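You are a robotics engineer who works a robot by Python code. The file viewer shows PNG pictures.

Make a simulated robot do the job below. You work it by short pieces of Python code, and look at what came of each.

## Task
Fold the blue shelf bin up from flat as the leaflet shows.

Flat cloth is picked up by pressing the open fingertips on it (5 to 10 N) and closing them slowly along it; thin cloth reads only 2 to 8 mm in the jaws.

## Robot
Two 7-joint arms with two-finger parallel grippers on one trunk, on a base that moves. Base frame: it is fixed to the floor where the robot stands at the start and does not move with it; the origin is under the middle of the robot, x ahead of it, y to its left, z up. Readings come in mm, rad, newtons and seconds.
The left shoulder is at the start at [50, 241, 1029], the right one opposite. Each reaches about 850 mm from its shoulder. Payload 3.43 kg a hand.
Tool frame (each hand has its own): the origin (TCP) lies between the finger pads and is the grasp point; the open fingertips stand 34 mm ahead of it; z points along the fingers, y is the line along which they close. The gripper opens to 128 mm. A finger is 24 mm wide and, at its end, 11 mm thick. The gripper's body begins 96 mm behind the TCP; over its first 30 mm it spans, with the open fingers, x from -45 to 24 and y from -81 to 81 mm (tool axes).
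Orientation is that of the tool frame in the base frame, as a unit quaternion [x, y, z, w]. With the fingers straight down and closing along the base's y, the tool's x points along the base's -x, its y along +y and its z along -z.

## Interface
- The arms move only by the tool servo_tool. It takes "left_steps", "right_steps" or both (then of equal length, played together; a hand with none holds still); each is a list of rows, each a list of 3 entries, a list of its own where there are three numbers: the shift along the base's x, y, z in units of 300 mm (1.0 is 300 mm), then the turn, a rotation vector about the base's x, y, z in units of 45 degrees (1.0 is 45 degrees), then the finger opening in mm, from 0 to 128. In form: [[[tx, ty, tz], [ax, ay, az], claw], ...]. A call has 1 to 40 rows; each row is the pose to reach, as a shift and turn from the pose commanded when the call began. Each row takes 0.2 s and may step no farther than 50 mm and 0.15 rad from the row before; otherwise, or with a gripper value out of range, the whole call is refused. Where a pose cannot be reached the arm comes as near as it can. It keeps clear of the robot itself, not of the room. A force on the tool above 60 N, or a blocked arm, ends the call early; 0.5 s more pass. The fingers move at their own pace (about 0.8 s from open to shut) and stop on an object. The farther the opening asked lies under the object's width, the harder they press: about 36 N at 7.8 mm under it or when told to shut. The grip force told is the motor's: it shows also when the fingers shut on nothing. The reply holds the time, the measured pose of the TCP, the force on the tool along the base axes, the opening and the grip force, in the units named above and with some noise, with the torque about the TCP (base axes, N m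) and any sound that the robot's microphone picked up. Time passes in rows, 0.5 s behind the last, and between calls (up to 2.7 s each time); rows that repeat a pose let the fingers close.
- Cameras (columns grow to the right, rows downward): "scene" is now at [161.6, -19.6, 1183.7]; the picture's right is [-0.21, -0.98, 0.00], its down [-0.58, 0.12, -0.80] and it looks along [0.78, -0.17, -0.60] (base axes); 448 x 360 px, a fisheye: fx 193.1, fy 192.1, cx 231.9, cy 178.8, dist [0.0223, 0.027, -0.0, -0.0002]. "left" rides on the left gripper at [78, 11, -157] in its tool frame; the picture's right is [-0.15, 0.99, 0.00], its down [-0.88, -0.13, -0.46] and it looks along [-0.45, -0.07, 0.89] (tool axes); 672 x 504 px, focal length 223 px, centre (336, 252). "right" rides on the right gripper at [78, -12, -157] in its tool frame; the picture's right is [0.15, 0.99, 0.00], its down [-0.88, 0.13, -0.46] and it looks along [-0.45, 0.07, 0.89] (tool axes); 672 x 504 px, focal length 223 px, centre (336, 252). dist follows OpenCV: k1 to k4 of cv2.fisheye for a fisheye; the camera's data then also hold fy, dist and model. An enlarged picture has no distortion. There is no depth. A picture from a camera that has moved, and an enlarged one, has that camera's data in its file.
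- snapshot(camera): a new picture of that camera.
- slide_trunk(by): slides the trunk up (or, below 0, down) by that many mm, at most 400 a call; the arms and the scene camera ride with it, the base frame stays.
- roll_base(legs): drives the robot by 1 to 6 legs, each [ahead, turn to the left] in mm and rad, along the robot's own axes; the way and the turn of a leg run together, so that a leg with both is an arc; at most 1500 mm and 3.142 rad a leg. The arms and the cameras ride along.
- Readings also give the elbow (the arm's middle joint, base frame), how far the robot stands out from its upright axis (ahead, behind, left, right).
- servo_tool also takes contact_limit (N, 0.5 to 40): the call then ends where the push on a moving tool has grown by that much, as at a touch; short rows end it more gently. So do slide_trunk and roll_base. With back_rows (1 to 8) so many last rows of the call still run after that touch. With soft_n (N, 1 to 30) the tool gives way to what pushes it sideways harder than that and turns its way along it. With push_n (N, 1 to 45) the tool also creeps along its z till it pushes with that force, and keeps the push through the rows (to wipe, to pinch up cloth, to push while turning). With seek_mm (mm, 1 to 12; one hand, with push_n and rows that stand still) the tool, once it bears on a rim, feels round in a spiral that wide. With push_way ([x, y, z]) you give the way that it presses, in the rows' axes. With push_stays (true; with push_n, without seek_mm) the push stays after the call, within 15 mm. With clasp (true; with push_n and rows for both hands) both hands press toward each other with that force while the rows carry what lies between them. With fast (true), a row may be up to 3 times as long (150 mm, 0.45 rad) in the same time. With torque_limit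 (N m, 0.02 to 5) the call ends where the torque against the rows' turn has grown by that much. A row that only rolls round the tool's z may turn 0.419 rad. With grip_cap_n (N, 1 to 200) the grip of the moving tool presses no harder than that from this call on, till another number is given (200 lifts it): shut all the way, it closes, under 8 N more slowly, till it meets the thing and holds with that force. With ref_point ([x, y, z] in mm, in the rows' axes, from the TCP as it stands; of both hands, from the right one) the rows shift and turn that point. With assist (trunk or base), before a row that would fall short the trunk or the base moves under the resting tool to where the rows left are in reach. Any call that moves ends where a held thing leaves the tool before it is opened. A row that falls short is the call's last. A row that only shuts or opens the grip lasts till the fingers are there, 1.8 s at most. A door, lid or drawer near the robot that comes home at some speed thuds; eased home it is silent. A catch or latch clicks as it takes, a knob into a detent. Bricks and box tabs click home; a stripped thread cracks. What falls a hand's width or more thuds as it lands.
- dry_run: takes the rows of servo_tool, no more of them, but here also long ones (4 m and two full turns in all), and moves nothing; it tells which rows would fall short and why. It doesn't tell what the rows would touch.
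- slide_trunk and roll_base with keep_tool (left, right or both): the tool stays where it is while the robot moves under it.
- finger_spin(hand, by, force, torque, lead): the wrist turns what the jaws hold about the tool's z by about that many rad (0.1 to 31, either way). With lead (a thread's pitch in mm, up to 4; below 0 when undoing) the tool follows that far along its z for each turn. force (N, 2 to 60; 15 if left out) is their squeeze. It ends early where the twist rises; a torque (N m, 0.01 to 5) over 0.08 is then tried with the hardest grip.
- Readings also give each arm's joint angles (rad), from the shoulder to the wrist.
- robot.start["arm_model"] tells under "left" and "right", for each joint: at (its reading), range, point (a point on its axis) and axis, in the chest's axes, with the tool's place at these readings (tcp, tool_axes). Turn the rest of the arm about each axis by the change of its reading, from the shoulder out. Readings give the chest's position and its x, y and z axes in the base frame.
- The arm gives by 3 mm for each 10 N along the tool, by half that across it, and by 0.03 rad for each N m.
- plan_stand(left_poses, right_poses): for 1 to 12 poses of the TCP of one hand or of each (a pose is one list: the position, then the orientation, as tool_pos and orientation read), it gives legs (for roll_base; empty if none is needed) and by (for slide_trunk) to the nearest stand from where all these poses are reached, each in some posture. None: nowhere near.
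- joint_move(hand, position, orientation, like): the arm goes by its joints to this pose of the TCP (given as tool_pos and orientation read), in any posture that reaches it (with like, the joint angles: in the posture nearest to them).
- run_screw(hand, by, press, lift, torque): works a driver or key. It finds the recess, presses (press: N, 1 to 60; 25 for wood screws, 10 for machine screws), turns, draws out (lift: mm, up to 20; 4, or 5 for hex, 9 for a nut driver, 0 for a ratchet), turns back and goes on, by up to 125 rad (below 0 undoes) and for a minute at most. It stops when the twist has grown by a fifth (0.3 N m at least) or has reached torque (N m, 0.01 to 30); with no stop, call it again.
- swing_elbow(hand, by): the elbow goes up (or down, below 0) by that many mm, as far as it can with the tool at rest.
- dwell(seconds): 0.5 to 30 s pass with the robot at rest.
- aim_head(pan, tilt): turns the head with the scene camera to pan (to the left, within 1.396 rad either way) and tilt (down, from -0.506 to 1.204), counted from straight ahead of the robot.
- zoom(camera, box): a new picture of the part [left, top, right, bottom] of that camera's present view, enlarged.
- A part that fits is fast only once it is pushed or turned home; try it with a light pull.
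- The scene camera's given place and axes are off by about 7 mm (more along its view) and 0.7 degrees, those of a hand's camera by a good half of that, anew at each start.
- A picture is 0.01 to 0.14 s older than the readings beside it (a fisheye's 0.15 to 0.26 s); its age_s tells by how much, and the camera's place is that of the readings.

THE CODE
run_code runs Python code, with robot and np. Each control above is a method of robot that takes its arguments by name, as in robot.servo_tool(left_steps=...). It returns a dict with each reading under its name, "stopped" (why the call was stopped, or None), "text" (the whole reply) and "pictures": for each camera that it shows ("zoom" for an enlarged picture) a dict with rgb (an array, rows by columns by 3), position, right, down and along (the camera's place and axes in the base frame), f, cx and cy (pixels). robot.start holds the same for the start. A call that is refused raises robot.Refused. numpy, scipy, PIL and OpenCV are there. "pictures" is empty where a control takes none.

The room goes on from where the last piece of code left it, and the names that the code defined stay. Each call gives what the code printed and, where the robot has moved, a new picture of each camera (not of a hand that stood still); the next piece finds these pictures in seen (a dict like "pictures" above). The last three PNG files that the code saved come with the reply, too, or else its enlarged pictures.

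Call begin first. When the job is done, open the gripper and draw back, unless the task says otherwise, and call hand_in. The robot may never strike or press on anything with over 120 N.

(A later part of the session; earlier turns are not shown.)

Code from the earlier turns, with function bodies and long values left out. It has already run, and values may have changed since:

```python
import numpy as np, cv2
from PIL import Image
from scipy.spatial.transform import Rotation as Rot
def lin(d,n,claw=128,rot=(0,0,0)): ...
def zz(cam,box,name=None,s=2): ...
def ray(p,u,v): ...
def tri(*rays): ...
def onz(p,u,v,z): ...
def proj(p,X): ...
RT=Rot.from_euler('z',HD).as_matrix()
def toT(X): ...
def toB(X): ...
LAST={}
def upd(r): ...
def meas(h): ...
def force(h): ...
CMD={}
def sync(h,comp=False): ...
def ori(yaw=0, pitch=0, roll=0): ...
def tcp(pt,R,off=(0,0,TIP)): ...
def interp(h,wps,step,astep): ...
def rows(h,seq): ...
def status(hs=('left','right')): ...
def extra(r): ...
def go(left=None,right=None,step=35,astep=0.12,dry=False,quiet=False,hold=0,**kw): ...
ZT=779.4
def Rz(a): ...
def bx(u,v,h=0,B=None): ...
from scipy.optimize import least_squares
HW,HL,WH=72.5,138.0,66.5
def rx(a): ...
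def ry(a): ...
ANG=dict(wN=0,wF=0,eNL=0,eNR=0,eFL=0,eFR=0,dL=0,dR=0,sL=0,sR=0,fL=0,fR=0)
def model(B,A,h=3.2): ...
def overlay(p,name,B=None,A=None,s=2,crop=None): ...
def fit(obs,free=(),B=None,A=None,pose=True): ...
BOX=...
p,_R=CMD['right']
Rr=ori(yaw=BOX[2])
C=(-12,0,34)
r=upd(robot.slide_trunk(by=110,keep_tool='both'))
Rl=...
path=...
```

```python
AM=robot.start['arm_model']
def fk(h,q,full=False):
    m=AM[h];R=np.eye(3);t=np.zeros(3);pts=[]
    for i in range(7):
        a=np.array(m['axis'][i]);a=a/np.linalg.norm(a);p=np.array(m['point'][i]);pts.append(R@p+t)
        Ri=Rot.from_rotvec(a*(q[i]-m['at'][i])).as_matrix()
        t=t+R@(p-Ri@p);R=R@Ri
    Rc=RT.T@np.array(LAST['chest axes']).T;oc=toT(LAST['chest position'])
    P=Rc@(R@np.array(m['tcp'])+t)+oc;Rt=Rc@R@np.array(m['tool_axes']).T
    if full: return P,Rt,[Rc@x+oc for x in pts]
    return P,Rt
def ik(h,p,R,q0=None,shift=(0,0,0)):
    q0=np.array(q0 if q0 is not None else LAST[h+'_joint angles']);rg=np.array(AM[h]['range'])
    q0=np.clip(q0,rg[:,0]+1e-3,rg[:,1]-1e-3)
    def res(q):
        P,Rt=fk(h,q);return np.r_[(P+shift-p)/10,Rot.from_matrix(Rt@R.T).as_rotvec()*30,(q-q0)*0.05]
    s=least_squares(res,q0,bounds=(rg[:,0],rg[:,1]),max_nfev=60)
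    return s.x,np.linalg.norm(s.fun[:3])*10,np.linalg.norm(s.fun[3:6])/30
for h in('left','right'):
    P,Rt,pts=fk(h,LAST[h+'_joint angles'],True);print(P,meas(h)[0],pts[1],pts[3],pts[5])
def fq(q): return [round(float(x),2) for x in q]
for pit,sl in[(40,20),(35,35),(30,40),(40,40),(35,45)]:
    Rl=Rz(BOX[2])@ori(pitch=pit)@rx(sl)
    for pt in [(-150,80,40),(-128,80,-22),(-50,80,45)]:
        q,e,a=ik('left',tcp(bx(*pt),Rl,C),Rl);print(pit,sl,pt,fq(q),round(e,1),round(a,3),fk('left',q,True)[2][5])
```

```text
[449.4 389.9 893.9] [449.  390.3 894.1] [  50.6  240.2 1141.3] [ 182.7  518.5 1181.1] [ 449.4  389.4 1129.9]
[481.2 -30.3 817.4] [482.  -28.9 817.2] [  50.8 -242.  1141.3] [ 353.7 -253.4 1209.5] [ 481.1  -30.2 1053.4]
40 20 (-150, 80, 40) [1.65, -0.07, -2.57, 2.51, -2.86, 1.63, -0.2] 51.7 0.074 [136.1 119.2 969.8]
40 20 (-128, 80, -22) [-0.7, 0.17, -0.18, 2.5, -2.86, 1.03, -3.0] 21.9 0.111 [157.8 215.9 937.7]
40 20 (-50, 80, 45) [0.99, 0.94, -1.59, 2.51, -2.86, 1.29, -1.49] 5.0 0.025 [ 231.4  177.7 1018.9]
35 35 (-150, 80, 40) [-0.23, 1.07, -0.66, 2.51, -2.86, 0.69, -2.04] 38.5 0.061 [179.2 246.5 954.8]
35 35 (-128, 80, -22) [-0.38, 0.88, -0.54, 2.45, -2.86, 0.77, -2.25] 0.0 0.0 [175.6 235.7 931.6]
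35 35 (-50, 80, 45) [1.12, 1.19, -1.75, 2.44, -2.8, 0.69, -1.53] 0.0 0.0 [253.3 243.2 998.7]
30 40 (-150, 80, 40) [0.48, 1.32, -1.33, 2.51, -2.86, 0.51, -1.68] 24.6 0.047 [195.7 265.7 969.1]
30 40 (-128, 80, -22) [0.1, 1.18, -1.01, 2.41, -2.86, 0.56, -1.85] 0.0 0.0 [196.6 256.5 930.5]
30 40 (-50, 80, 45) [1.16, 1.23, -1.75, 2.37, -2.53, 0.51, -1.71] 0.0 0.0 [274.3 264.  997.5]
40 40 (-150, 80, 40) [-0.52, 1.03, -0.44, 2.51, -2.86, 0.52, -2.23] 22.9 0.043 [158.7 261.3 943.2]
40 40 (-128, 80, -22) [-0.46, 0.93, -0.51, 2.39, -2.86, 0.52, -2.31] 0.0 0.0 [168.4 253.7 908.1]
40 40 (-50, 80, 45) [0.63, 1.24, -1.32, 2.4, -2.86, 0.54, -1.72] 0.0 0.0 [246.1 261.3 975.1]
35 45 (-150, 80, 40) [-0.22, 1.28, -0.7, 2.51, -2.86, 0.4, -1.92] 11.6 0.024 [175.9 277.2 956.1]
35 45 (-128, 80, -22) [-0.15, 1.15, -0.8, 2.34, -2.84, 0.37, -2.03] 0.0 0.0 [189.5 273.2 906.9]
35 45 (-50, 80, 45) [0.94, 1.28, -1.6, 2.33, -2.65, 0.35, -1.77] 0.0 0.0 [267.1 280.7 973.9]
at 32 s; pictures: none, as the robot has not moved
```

```python
for back in(80,110,130):
    print('back',back, 'right',[ (fq(q),round(e,1)) for q,e,a in [ik('right',*meas('right'),shift=np.array([-back,0,0]))]])
    for pit,sl in[(35,20),(35,30)]:
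        Rl=Rz(BOX[2])@ori(pitch=pit)@rx(sl)
        for pt in [(-150,80,30),(-128,80,-22),(-50,80,45)]:
            q,e,a=ik('left',tcp(bx(*pt),Rl,C),Rl,shift=np.array([-back,0,0]));print(pit,sl,pt,fq(q),round(e,1),round(a,3))
```

```text
back 80 right [([1.69, -0.01, -2.19, 0.95, -1.08, 1.15, -2.4], np.float64(0.0))]
35 20 (-150, 80, 30) [1.12, 0.88, -1.78, 2.51, -2.86, 1.28, -1.34] 0.3 0.001
35 20 (-128, 80, -22) [0.63, 0.88, -1.32, 2.33, -2.86, 1.19, -1.7] 6.3 0.035
35 20 (-50, 80, 45) [1.52, 0.84, -1.97, 2.25, -2.58, 0.97, -1.37] 0.0 0.0
35 30 (-150, 80, 30) [0.72, 1.08, -1.41, 2.49, -2.86, 0.96, -1.62] 0.0 0.0
35 30 (-128, 80, -22) [0.36, 0.98, -1.1, 2.31, -2.86, 0.87, -1.85] 0.0 0.0
35 30 (-50, 80, 45) [1.33, 1.01, -1.8, 2.22, -2.57, 0.72, -1.59] 0.0 0.0
back 110 right [([1.61, -0.09, -2.17, 0.69, -1.06, 1.24, -2.55], np.float64(0.0))]
35 20 (-150, 80, 30) [1.29, 0.86, -1.88, 2.43, -2.79, 1.18, -1.3] 0.0 0.0
35 20 (-128, 80, -22) [0.68, 0.85, -1.34, 2.26, -2.86, 1.14, -1.69] 0.8 0.005
35 20 (-50, 80, 45) [1.64, 0.78, -2.07, 2.14, -2.53, 0.85, -1.35] 0.1 0.0
35 30 (-150, 80, 30) [1.11, 1.05, -1.74, 2.41, -2.83, 0.87, -1.47] 0.0 0.0
35 30 (-128, 80, -22) [0.8, 1.0, -1.51, 2.23, -2.86, 0.78, -1.62] 0.0 0.0
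35 30 (-50, 80, 45) [1.27, 0.97, -1.7, 2.11, -2.46, 0.7, -1.72] 0.0 0.0
back 130 right [([1.52, -0.2, -2.15, 0.39, -1.05, 1.32, -2.69], np.float64(0.0))]
35 20 (-150, 80, 30) [1.3, 0.86, -1.85, 2.37, -2.74, 1.13, -1.34] 0.0 0.0
35 20 (-128, 80, -22) [1.1, 0.84, -1.77, 2.2, -2.84, 1.03, -1.42] 0.0 0.0
35 20 (-50, 80, 45) [1.49, 0.8, -1.89, 2.07, -2.46, 0.89, -1.52] 0.0 0.0
35 30 (-150, 80, 30) [1.13, 1.04, -1.72, 2.35, -2.76, 0.83, -1.51] 0.0 0.0
35 30 (-128, 80, -22) [0.96, 0.98, -1.64, 2.17, -2.84, 0.73, -1.57] 0.0 0.0
35 30 (-50, 80, 45) [1.3, 0.94, -1.71, 2.04, -2.4, 0.67, -1.77] 0.0 0.0
at 32 s; pictures: none, as the robot has not moved
```

```python
go(right=[(tcp(bx(15,-60,20),Rr),Rr,110)],step=10)
r=upd(robot.roll_base(legs=[[-100,0]],keep_tool='both'));extra(r);print(LAST['robot x, y, heading'],toT(LAST['chest position']));status()
Rl=Rz(BOX[2])@ori(pitch=35)@rx(30)
path=[(tcp(bx(-120,250,90),Rl,C),Rl,0),(tcp(bx(-155,80,30),Rl,C),Rl,0),(tcp(bx(-158,80,-25),Rl,C),Rl,0),(tcp(bx(-128,80,-25),Rl,C),Rl,0)]
go(left=path+[(tcp(bx(-128,80,20),Rl,C),Rl,0),(tcp(bx(-50,80,45),Rl,C),Rl,0)],dry=True)
p=robot.snapshot(camera='right')['pictures']['right'];overlay(p,'a.png')
```

```text
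right: tip [480.9 -29.8 799.4] err [-1.7  1.1  0. ] aerr [-0.1 -0.1  0.1] F [-0.   0.1 -0.1] Tq [-1. -2.  0.]cNm open 110.2 grip 0.0 q [1.86, 0.1, -2.23, 1.45, -1.15, 1.02, -2.11] elb [ 352.2 -256.7 1216. ]
[146.1, -30.0, -0.205] [ -98.5    0.2 1141. ]
left: tip [451.2 390.  860.7] err [ 1.2 -0.   0.7] aerr [ 0.   0.  -0.1] F [ 0.7 -0.5  0.6] Tq [-1.  2. -1.]cNm open 0.0 grip 26.3 q [1.82, 0.85, -2.04, 1.23, -1.32, 1.36, -2.83] elb [ 165.3  460.  1189.8]
right: tip [481. -30. 799.] err [-1.5  0.9 -0.4] aerr [-0.1 -0.1  0.1] F [-0.9  0.3 -0.8] Tq [ 2. -3. -2.]cNm open 110.2 grip 0.1 q [1.68, -0.05, -2.17, 0.83, -1.06, 1.22, -2.49] elb [ 257.5 -211.6 1162.3]
every row is in reach
at 36 s; pictures: scene, right, a.png
```

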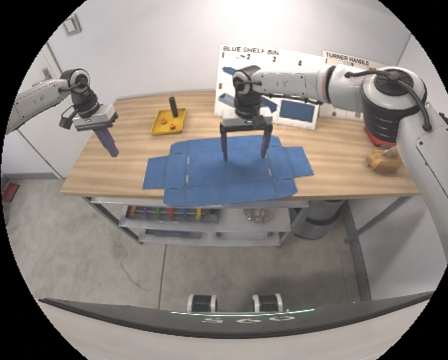

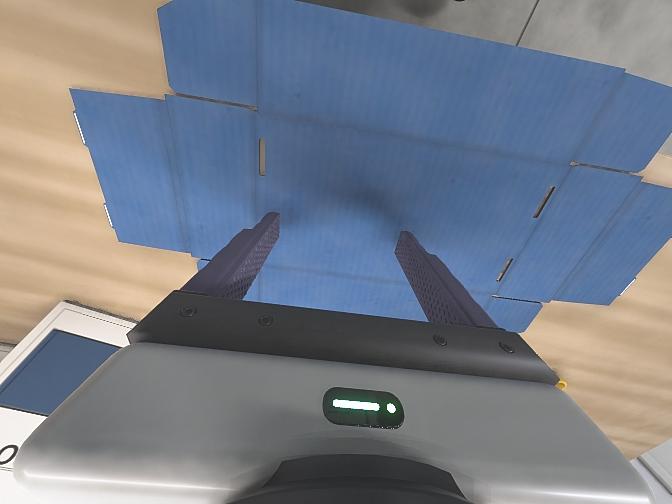

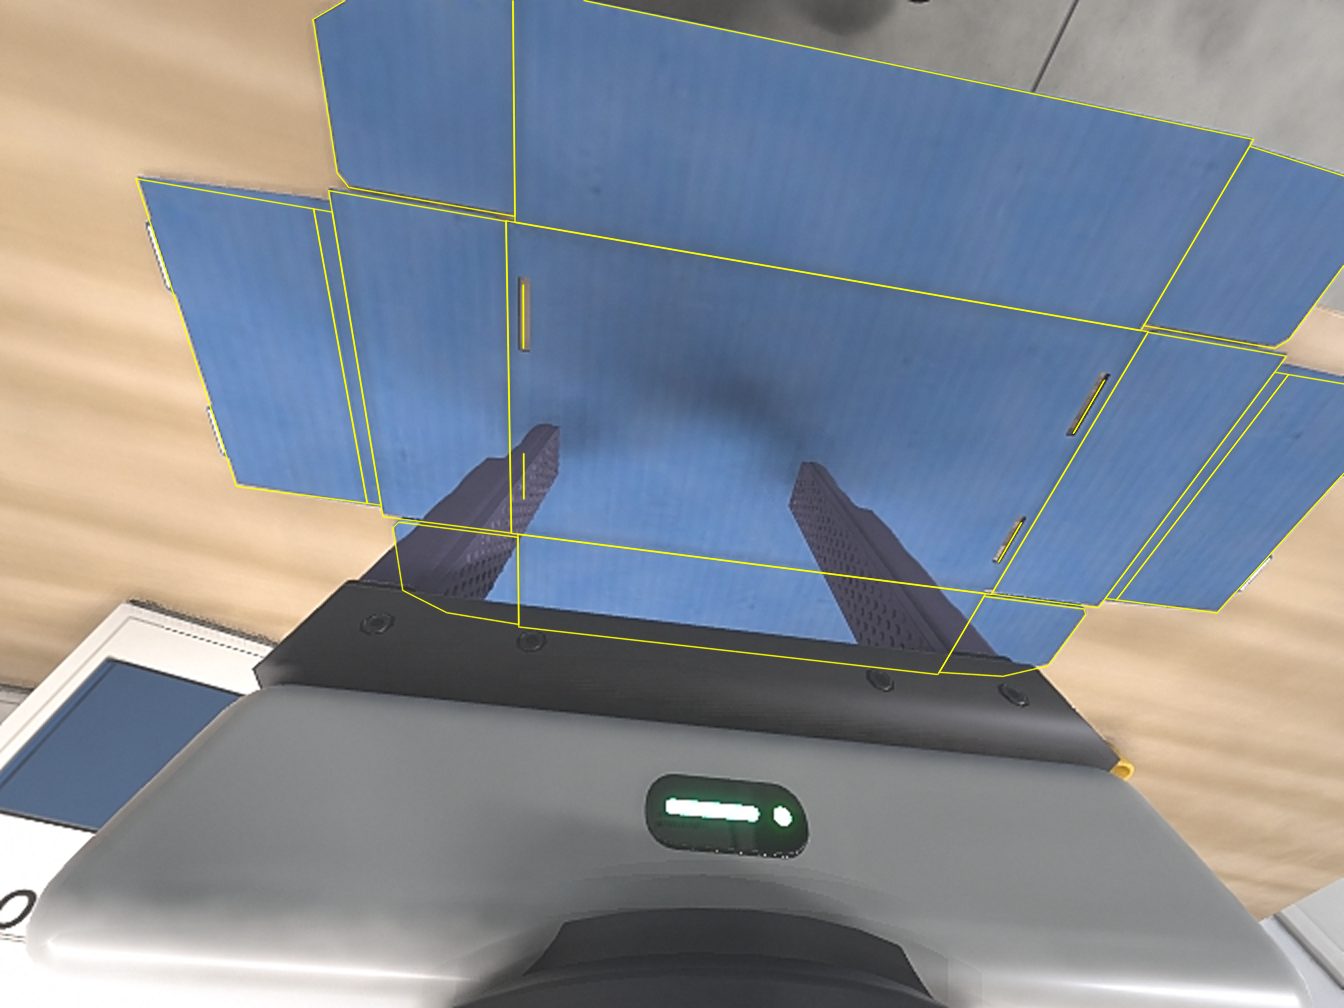

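```python
go(right=[(tcp(bx(15,-60,3.4-8),Rr),Rr,110)],step=3,hold=3)
go(left=path[:2],step=25,hold=1)
go(left=path[2:],step=10,hold=2)
```

```text
right: tip [481.9 -29.6 782. ] err [-0.6  1.3  7.2] aerr [ 0.  -0.1  0.1] F [-3.8 -1.8 16.2] Tq [-1. 18.  7.]cNm open 110.1 grip 0.0 q [1.64, -0.06, -2.17, 0.79, -1.07, 1.2, -2.5] elb [ 260.7 -208.3 1148.1]
left: tip [290.1  92.1 803.1] err [0.1 0.9 0.7] aerr [ 0.3 -0.1 -0. ] F [ 1.  -1.  -0.3] Tq [-3. -2.  0.]cNm open 0.0 grip 26.7 q [1.02, 1.07, -1.68, 2.45, -2.87, 0.91, -1.49] elb [  94.2  504.6 1054.4]
left: tip [316.5  94.3 748.4] err [-0.4  0.5  1. ] aerr [ 0.3 -0.1 -0. ] F [-0.   0.6 -0.3] Tq [-2.  2.  4.]cNm open 0.0 grip 26.4 q [0.24, 0.89, -0.91, 2.25, -2.76, 0.89, -2.04] elb [ 12.9 469.2 942. ]
at 45 s; pictures: scene, right, left
```

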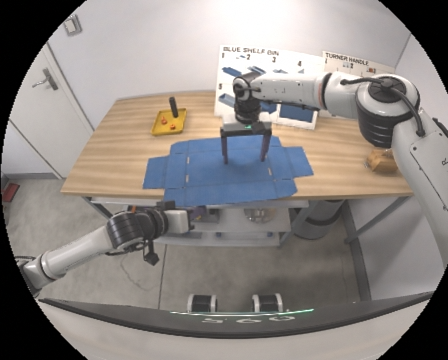

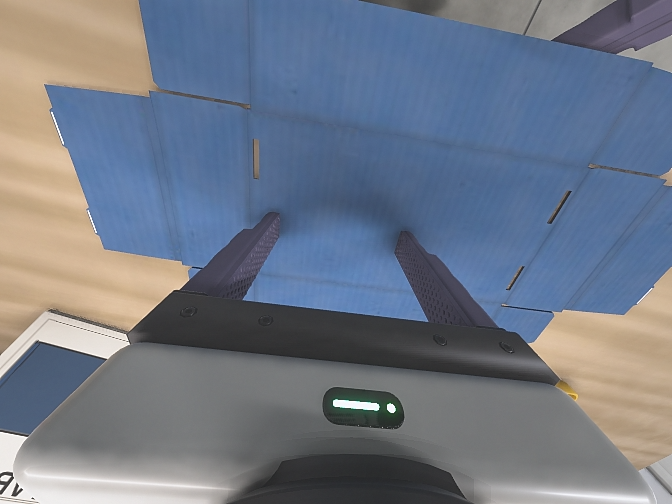

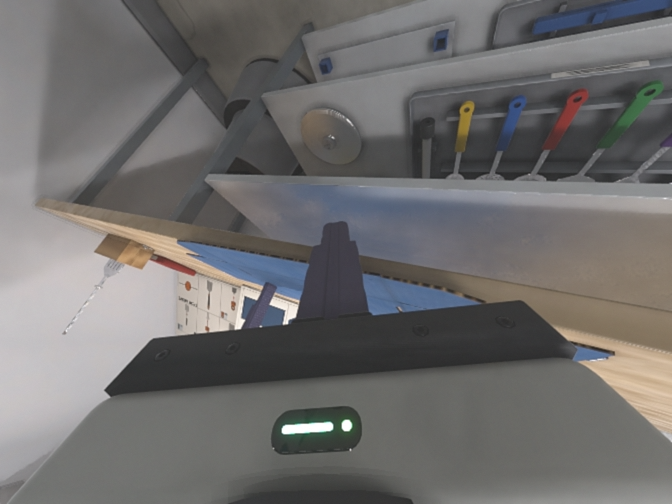

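```python
def arcpt(phi,beta=55,ins=16,L=WH,th=3.0):
    # returns (outward offset from hinge, height) of the finger's leading corner
    a=np.radians(phi);b=np.radians(min(90,max(beta,0)))
    E=np.array([L*np.cos(a)+th*np.sin(a),3.2+L*np.sin(a)-th*np.cos(a)])
    g=max(a,b)
    return E-ins*np.array([np.cos(g),np.sin(g)])
def nearC(phi):
    o,h=arcpt(phi);return (tcp(bx(-HW-o,80,h),Rl,C),Rl,0)
prev=-5
for phi in (10,25,40,55):
    go(left=[nearC(x) for x in np.arange(prev+5,phi+1,5)],step=6,hold=4);prev=phi
status(['right'])
```

```text
left: tip [315.2  94.  769.5] err [-0.4  0.3 -1.7] aerr [ 0.2 -0.1  0.1] F [-2.7  1.1 -2.8] Tq [ 5.  4. -1.]cNm open 0.0 grip 26.5 q [0.28, 0.9, -0.89, 2.31, -2.72, 0.96, -2.03] elb [ 21.8 473.8 946.2]
left: tip [319.4  94.8 787.4] err [-0.5  0.6 -0.4] aerr [0.3 0.2 0.1] F [-3.7  1.9 -3.9] Tq [ 2. 13.  0.]cNm open 0.0 grip 26.7 q [0.32, 0.91, -0.88, 2.33, -2.67, 1.0, -2.03] elb [ 27.6 476.7 951.8]
left: tip [327.7  96.  801.5] err [-0.8  1.  -1.4] aerr [0.3 0.2 0.1] F [-3.3  2.  -4.6] Tq [ 4. 10. -2.]cNm open 0.0 grip 26.2 q [0.37, 0.91, -0.86, 2.34, -2.61, 1.03, -2.04] elb [ 34.9 475.6 958. ]
left: tip [340.1  97.  815.4] err [-0.8  0.8  0.1] aerr [0.2 0.  0. ] F [-3.3  2.2 -4.5] Tq [-0.  7. -1.]cNm open 0.0 grip 26.7 q [0.42, 0.9, -0.85, 2.33, -2.55, 1.05, -2.05] elb [ 48.5 474.7 961.7]
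right: tip [483.5 -29.9 783.3] err [0.8 0.9 8.5] aerr [ 0.1 -0.5 -0.8] F [-0.3  0.1 16. ] Tq [ -4.  13. -38.]cNm open 110.1 grip 0.1 q [1.64, -0.06, -2.17, 0.79, -1.07, 1.2, -2.49] elb [ 260.8 -204.6 1150.3]
at 51 s; pictures: scene, left
```

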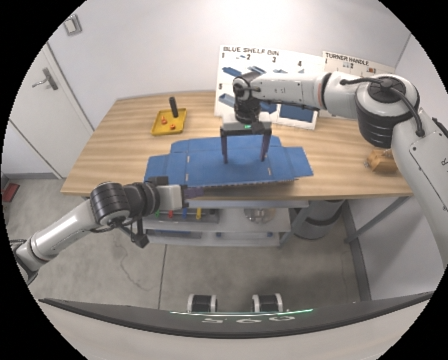

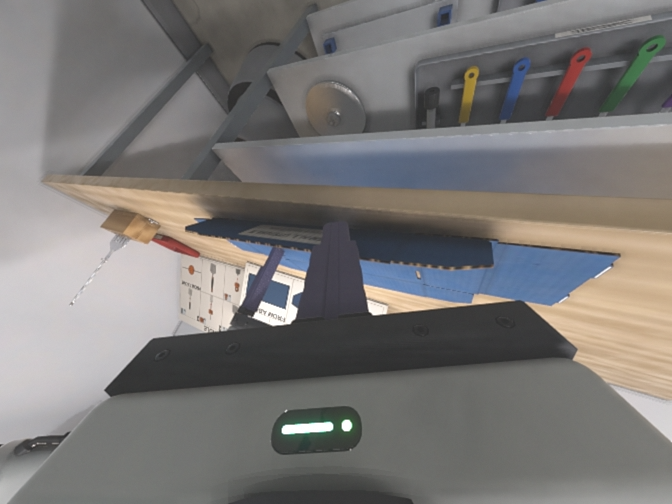

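```python
def snap(cam): return robot.snapshot(camera=cam)['pictures'][cam]
p=snap('right');ANG['wN']=50;overlay(p,'a.png')
ps=zz('scene',[130,110,330,230],'b.png')
```

```text
at 51 s; pictures: a.png, b.png
```

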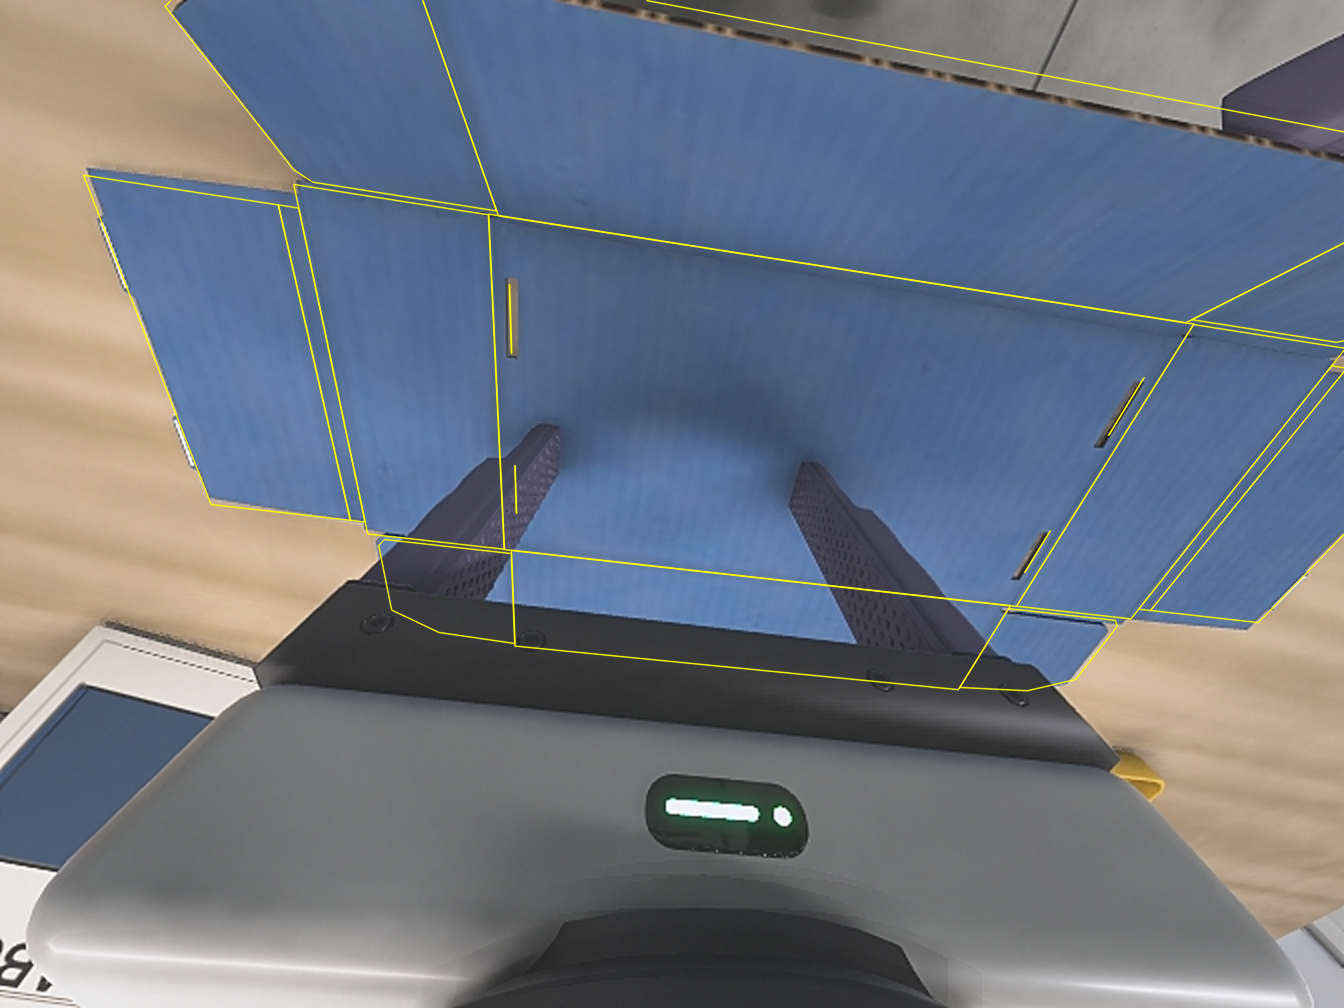

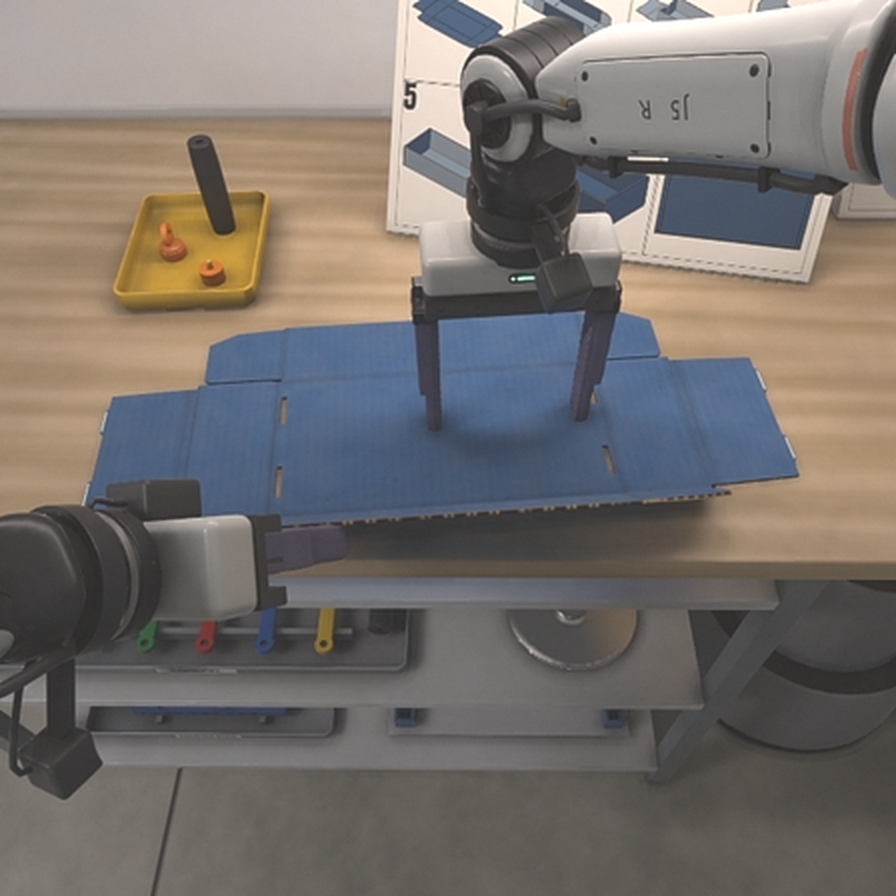

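```python
def nearC(phi,v=80,ins=16):
    o,h=arcpt(phi,ins=ins);return (tcp(bx(-HW-o,v,h),Rl,C),Rl,0)
go(left=[nearC(x) for x in (45,35,25,15)],step=6,hold=3)
pl=snap('left');p=snap('right');ANG['wN']=30;overlay(p,'a.png')
ps=zz('scene',[130,110,330,230],'b.png')
```

```text
left: tip [316.   94.4 777.2] err [-0.7  0.6  0.3] aerr [ 0.2 -0.2  0.1] F [ 0.1  0.6 -0.7] Tq [-1. -0.  0.]cNm open 0.0 grip 26.2 q [0.29, 0.91, -0.89, 2.32, -2.71, 0.97, -2.02] elb [ 23.  476.4 952.5]
at 54 s; pictures: scene, left, a.png, b.png
```

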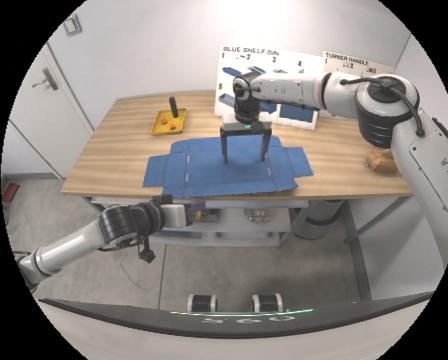

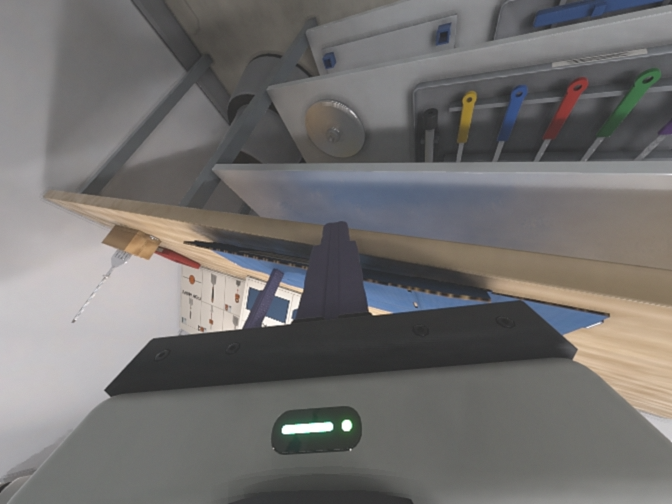

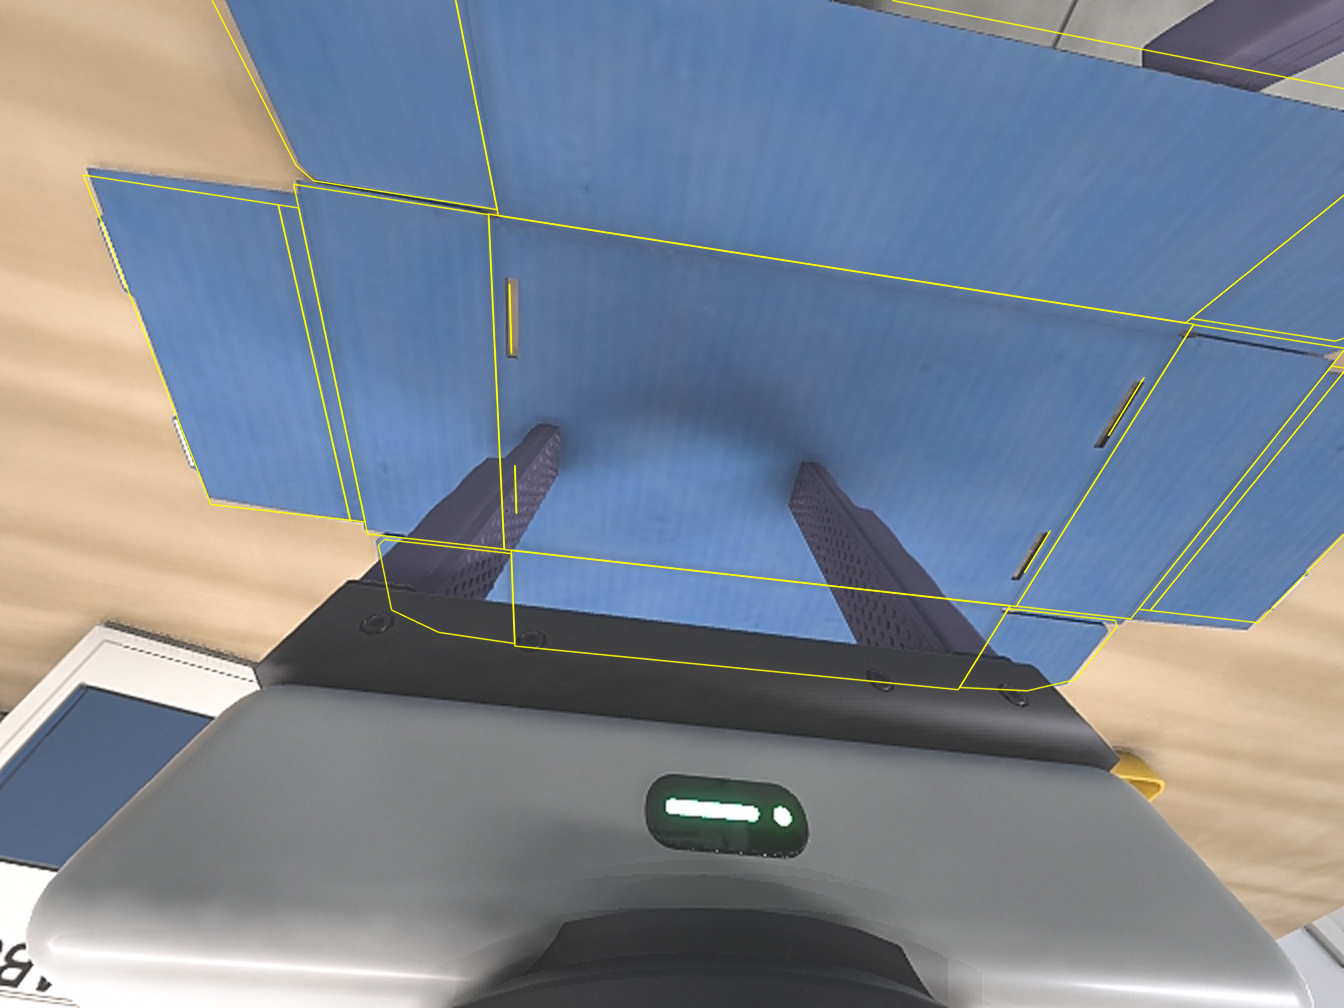

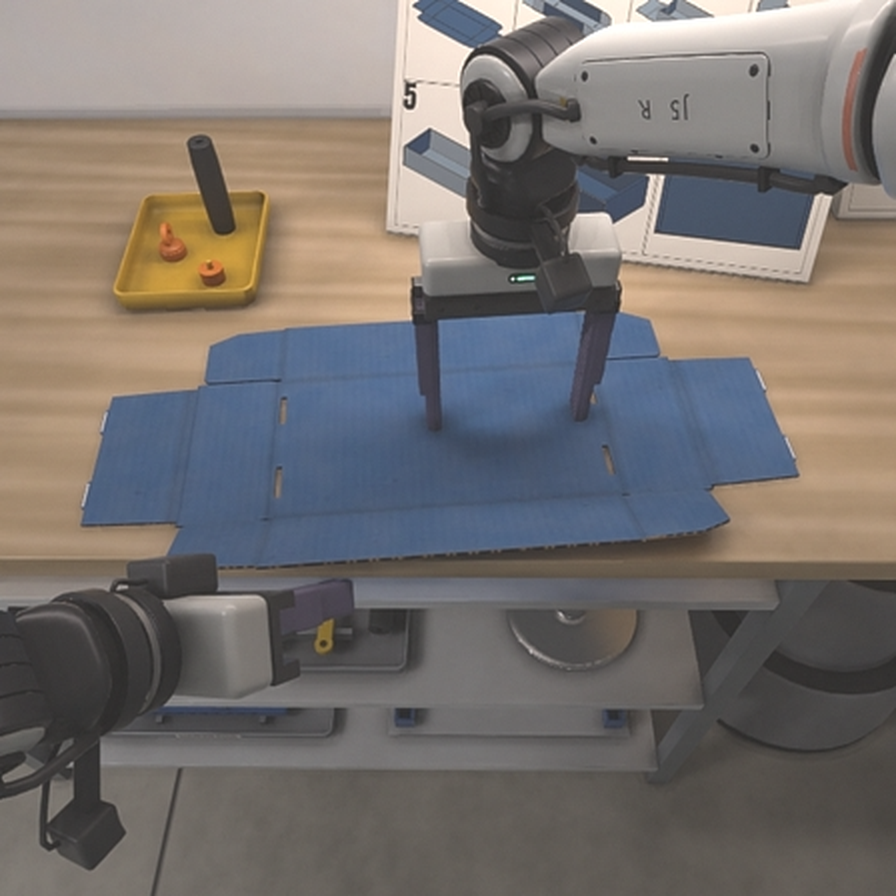

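```python
BOX,_=fit([(p,'slotNL',None,560,206.5),(p,'slotFL',None,515.5,277.5),(p,'slotNR',None,256.5,159),(p,'fR',2,105,250),(p,'fL',2,625,314.5)])
pc,Rc=CMD['right']
go(right=[(pc+[0,0,-3],Rc)],step=3,hold=2)
go(left=[nearC(20,v=80),nearC(20,v=20)],step=12,hold=0)
prev=20
for phi in (60,85,110):
    go(left=[nearC(x,v=20,ins=14) for x in np.arange(prev+5,phi+1,5)],step=7,hold=4);prev=phi
status(['right'])
p=snap('right');ANG['wN']=110;overlay(p,'a.png')
```

```text
B [463.   27.6   4.8] {} res [0.8 1.  0.7 0.9 0.4]
right: tip [483.5 -29.9 783.2] err [ 0.8  0.9 11.4] aerr [ 0.1 -0.5 -0.8] F [-0.7 -0.9 19.1] Tq [ -2.  17. -37.]cNm open 110.1 grip 0.0 q [1.63, -0.06, -2.17, 0.78, -1.07, 1.2, -2.49] elb [ 258.5 -204.2 1152.1]
left: tip [324.7  36.5 782.9] err [-0.5  0.5  0.3] aerr [ 0.2 -0.2  0.1] F [ 0.5  0.7 -0.2] Tq [2. 1. 6.]cNm open 0.0 grip 26.1 q [0.36, 0.67, -0.95, 2.26, -2.8, 1.14, -2.01] elb [ 49.1 421.1 907.6]
left: tip [349.1  37.3 819.8] err [-1.2 -0.7  0.3] aerr [ 0.2  0.3 -0.3] F [-3.7 -0.9 -3.3] Tq [ 4. 14. -9.]cNm open 0.0 grip 26.1 q [0.48, 0.66, -0.91, 2.26, -2.65, 1.22, -2.04] elb [ 78.7 420.3 919.8]
left: tip [369.   39.1 827.6] err [-2.6 -0.8  0. ] aerr [ 0.3  0.3 -0.1] F [-5.9  1.1 -1. ] Tq [ 3. 14. -1.]cNm open 0.0 grip 26.5 q [0.54, 0.65, -0.89, 2.21, -2.59, 1.22, -2.07] elb [ 94.3 413.4 929.9]
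left: tip [393.5  41.1 826.3] err [-0.8 -0.5  0.3] aerr [ 0.1  0.1 -0.3] F [-4.7 -0.4 -0.2] Tq [4. 7. 3.]cNm open 0.0 grip 26.3 q [0.56, 0.63, -0.87, 2.13, -2.55, 1.19, -2.12] elb [104.  409.1 928.9]
right: tip [483.6 -29.9 783.2] err [ 0.9  0.9 11.4] aerr [ 0.1 -0.5 -0.8] F [-0.4 -0.9 18.8] Tq [ -4.  14. -33.]cNm open 110.1 grip 0.0 q [1.63, -0.06, -2.17, 0.78, -1.07, 1.2, -2.49] elb [ 258.5 -204.2 1152.1]
at 63 s; pictures: scene, left, a.png
```

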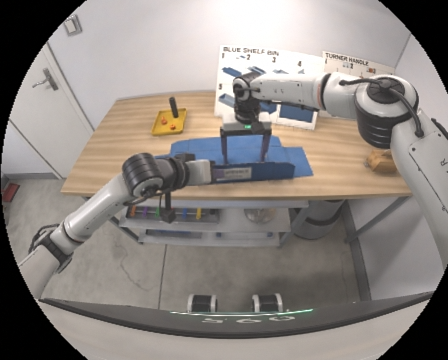

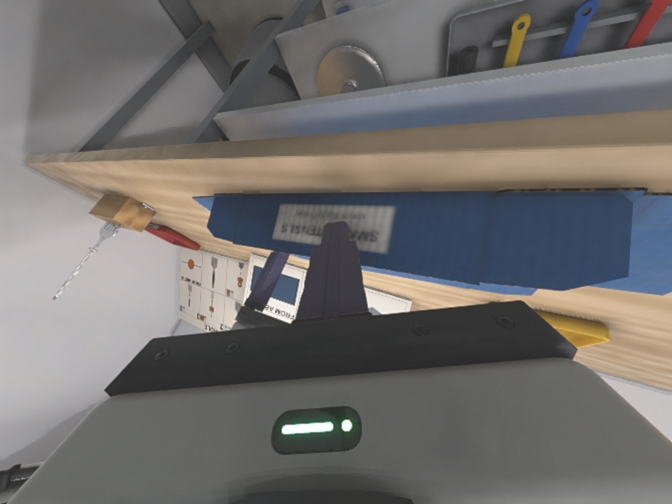

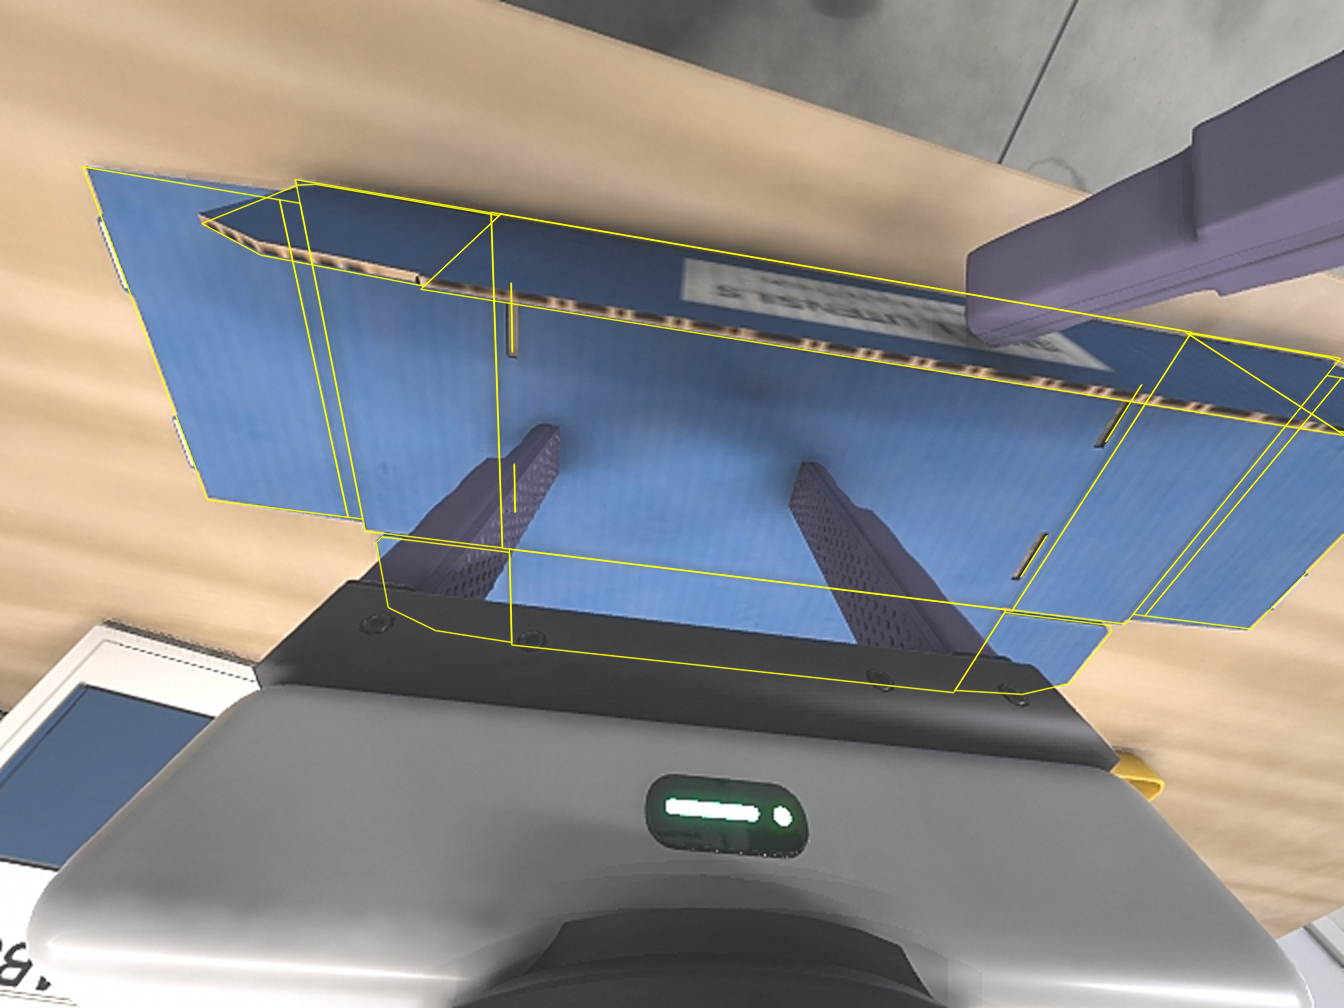

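```python
go(left=[nearC(x,v=20,ins=14) for x in (100,90,80,70,60)],step=8,hold=3)
p=snap('right');ANG['wN']=83;overlay(p,'a.png')
```

```text
left: tip [350.5  38.8 820.9] err [-0.2  0.6  1.2] aerr [ 0.2 -0.1  0.1] F [-0.3  0.4 -0.5] Tq [-1. -1.  0.]cNm open 0.0 grip 25.7 q [0.48, 0.66, -0.9, 2.26, -2.66, 1.22, -2.04] elb [ 80.7 418.3 923.7]
at 65 s; pictures: scene, left, a.png
```

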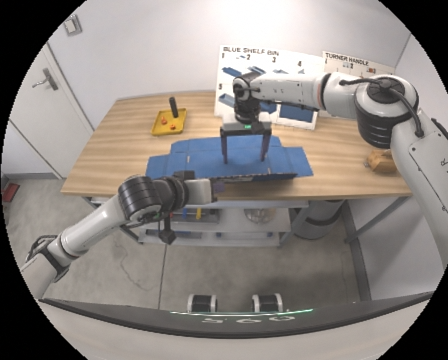

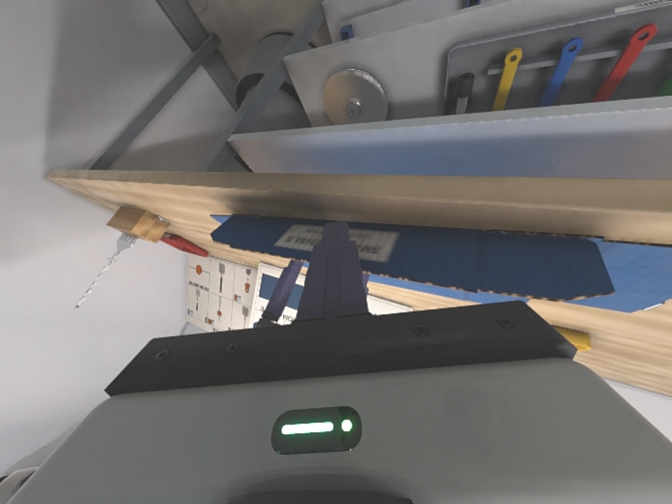

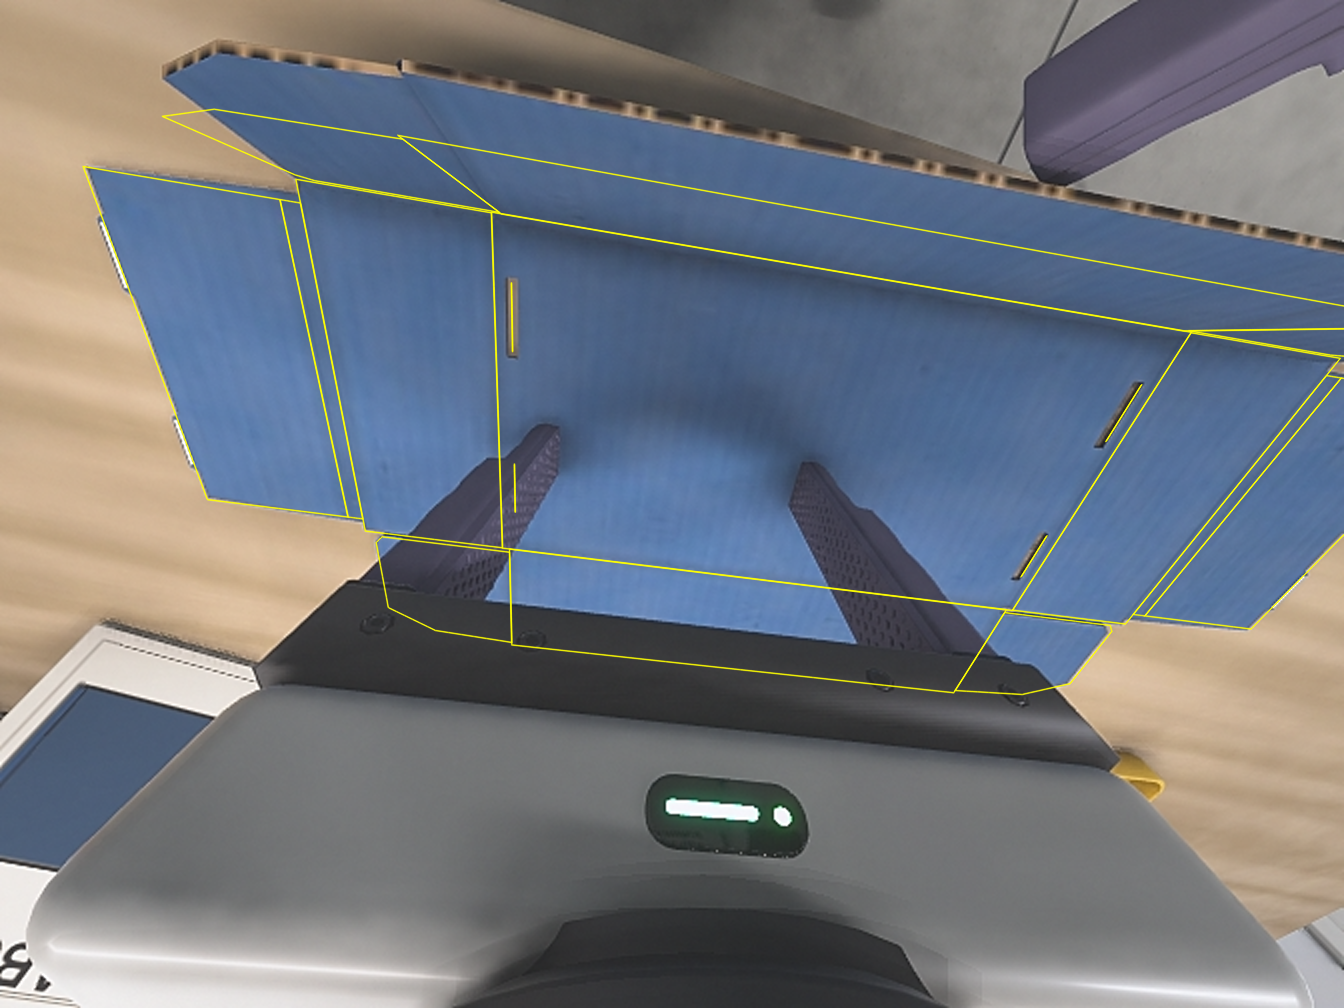

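```python
_,ANG=fit([(p,'wN',3,200.5,36.5)],free=['wN'],pose=False)
go(left=[nearC(x,v=20,ins=16) for x in range(70,136,5)],step=8,hold=5)
p=snap('right');ANG['wN']=135;overlay(p,'b.png')
go(left=[nearC(x,v=20,ins=16) for x in (125,115,105,95,85,75)],step=10,hold=3)
p=snap('right');ANG['wN']=90;overlay(p,'a.png')
```

```text
B [463.   27.6   4.8] {'wN': np.float64(72.9)} res [0.8]
left: tip [411.6  43.3 815.3] err [-1.1  0.1  1.7] aerr [-0.1  0.1 -0.2] F [-7.1 -0.8  2.2] Tq [ 0.  8. -4.]cNm open 0.0 grip 25.9 q [0.58, 0.61, -0.88, 2.05, -2.54, 1.13, -2.16] elb [104.8 408.3 927.5]
left: tip [363.7  40.1 825.3] err [0.2 0.9 1.6] aerr [ 0.1 -0.2  0.1] F [-0.3 -0.9  0.5] Tq [ 2. -1. -2.]cNm open 0.0 grip 26.2 q [0.52, 0.65, -0.9, 2.23, -2.62, 1.21, -2.05] elb [ 87.4 416.  925. ]
at 71 s; pictures: scene, left, b.png, a.png
```

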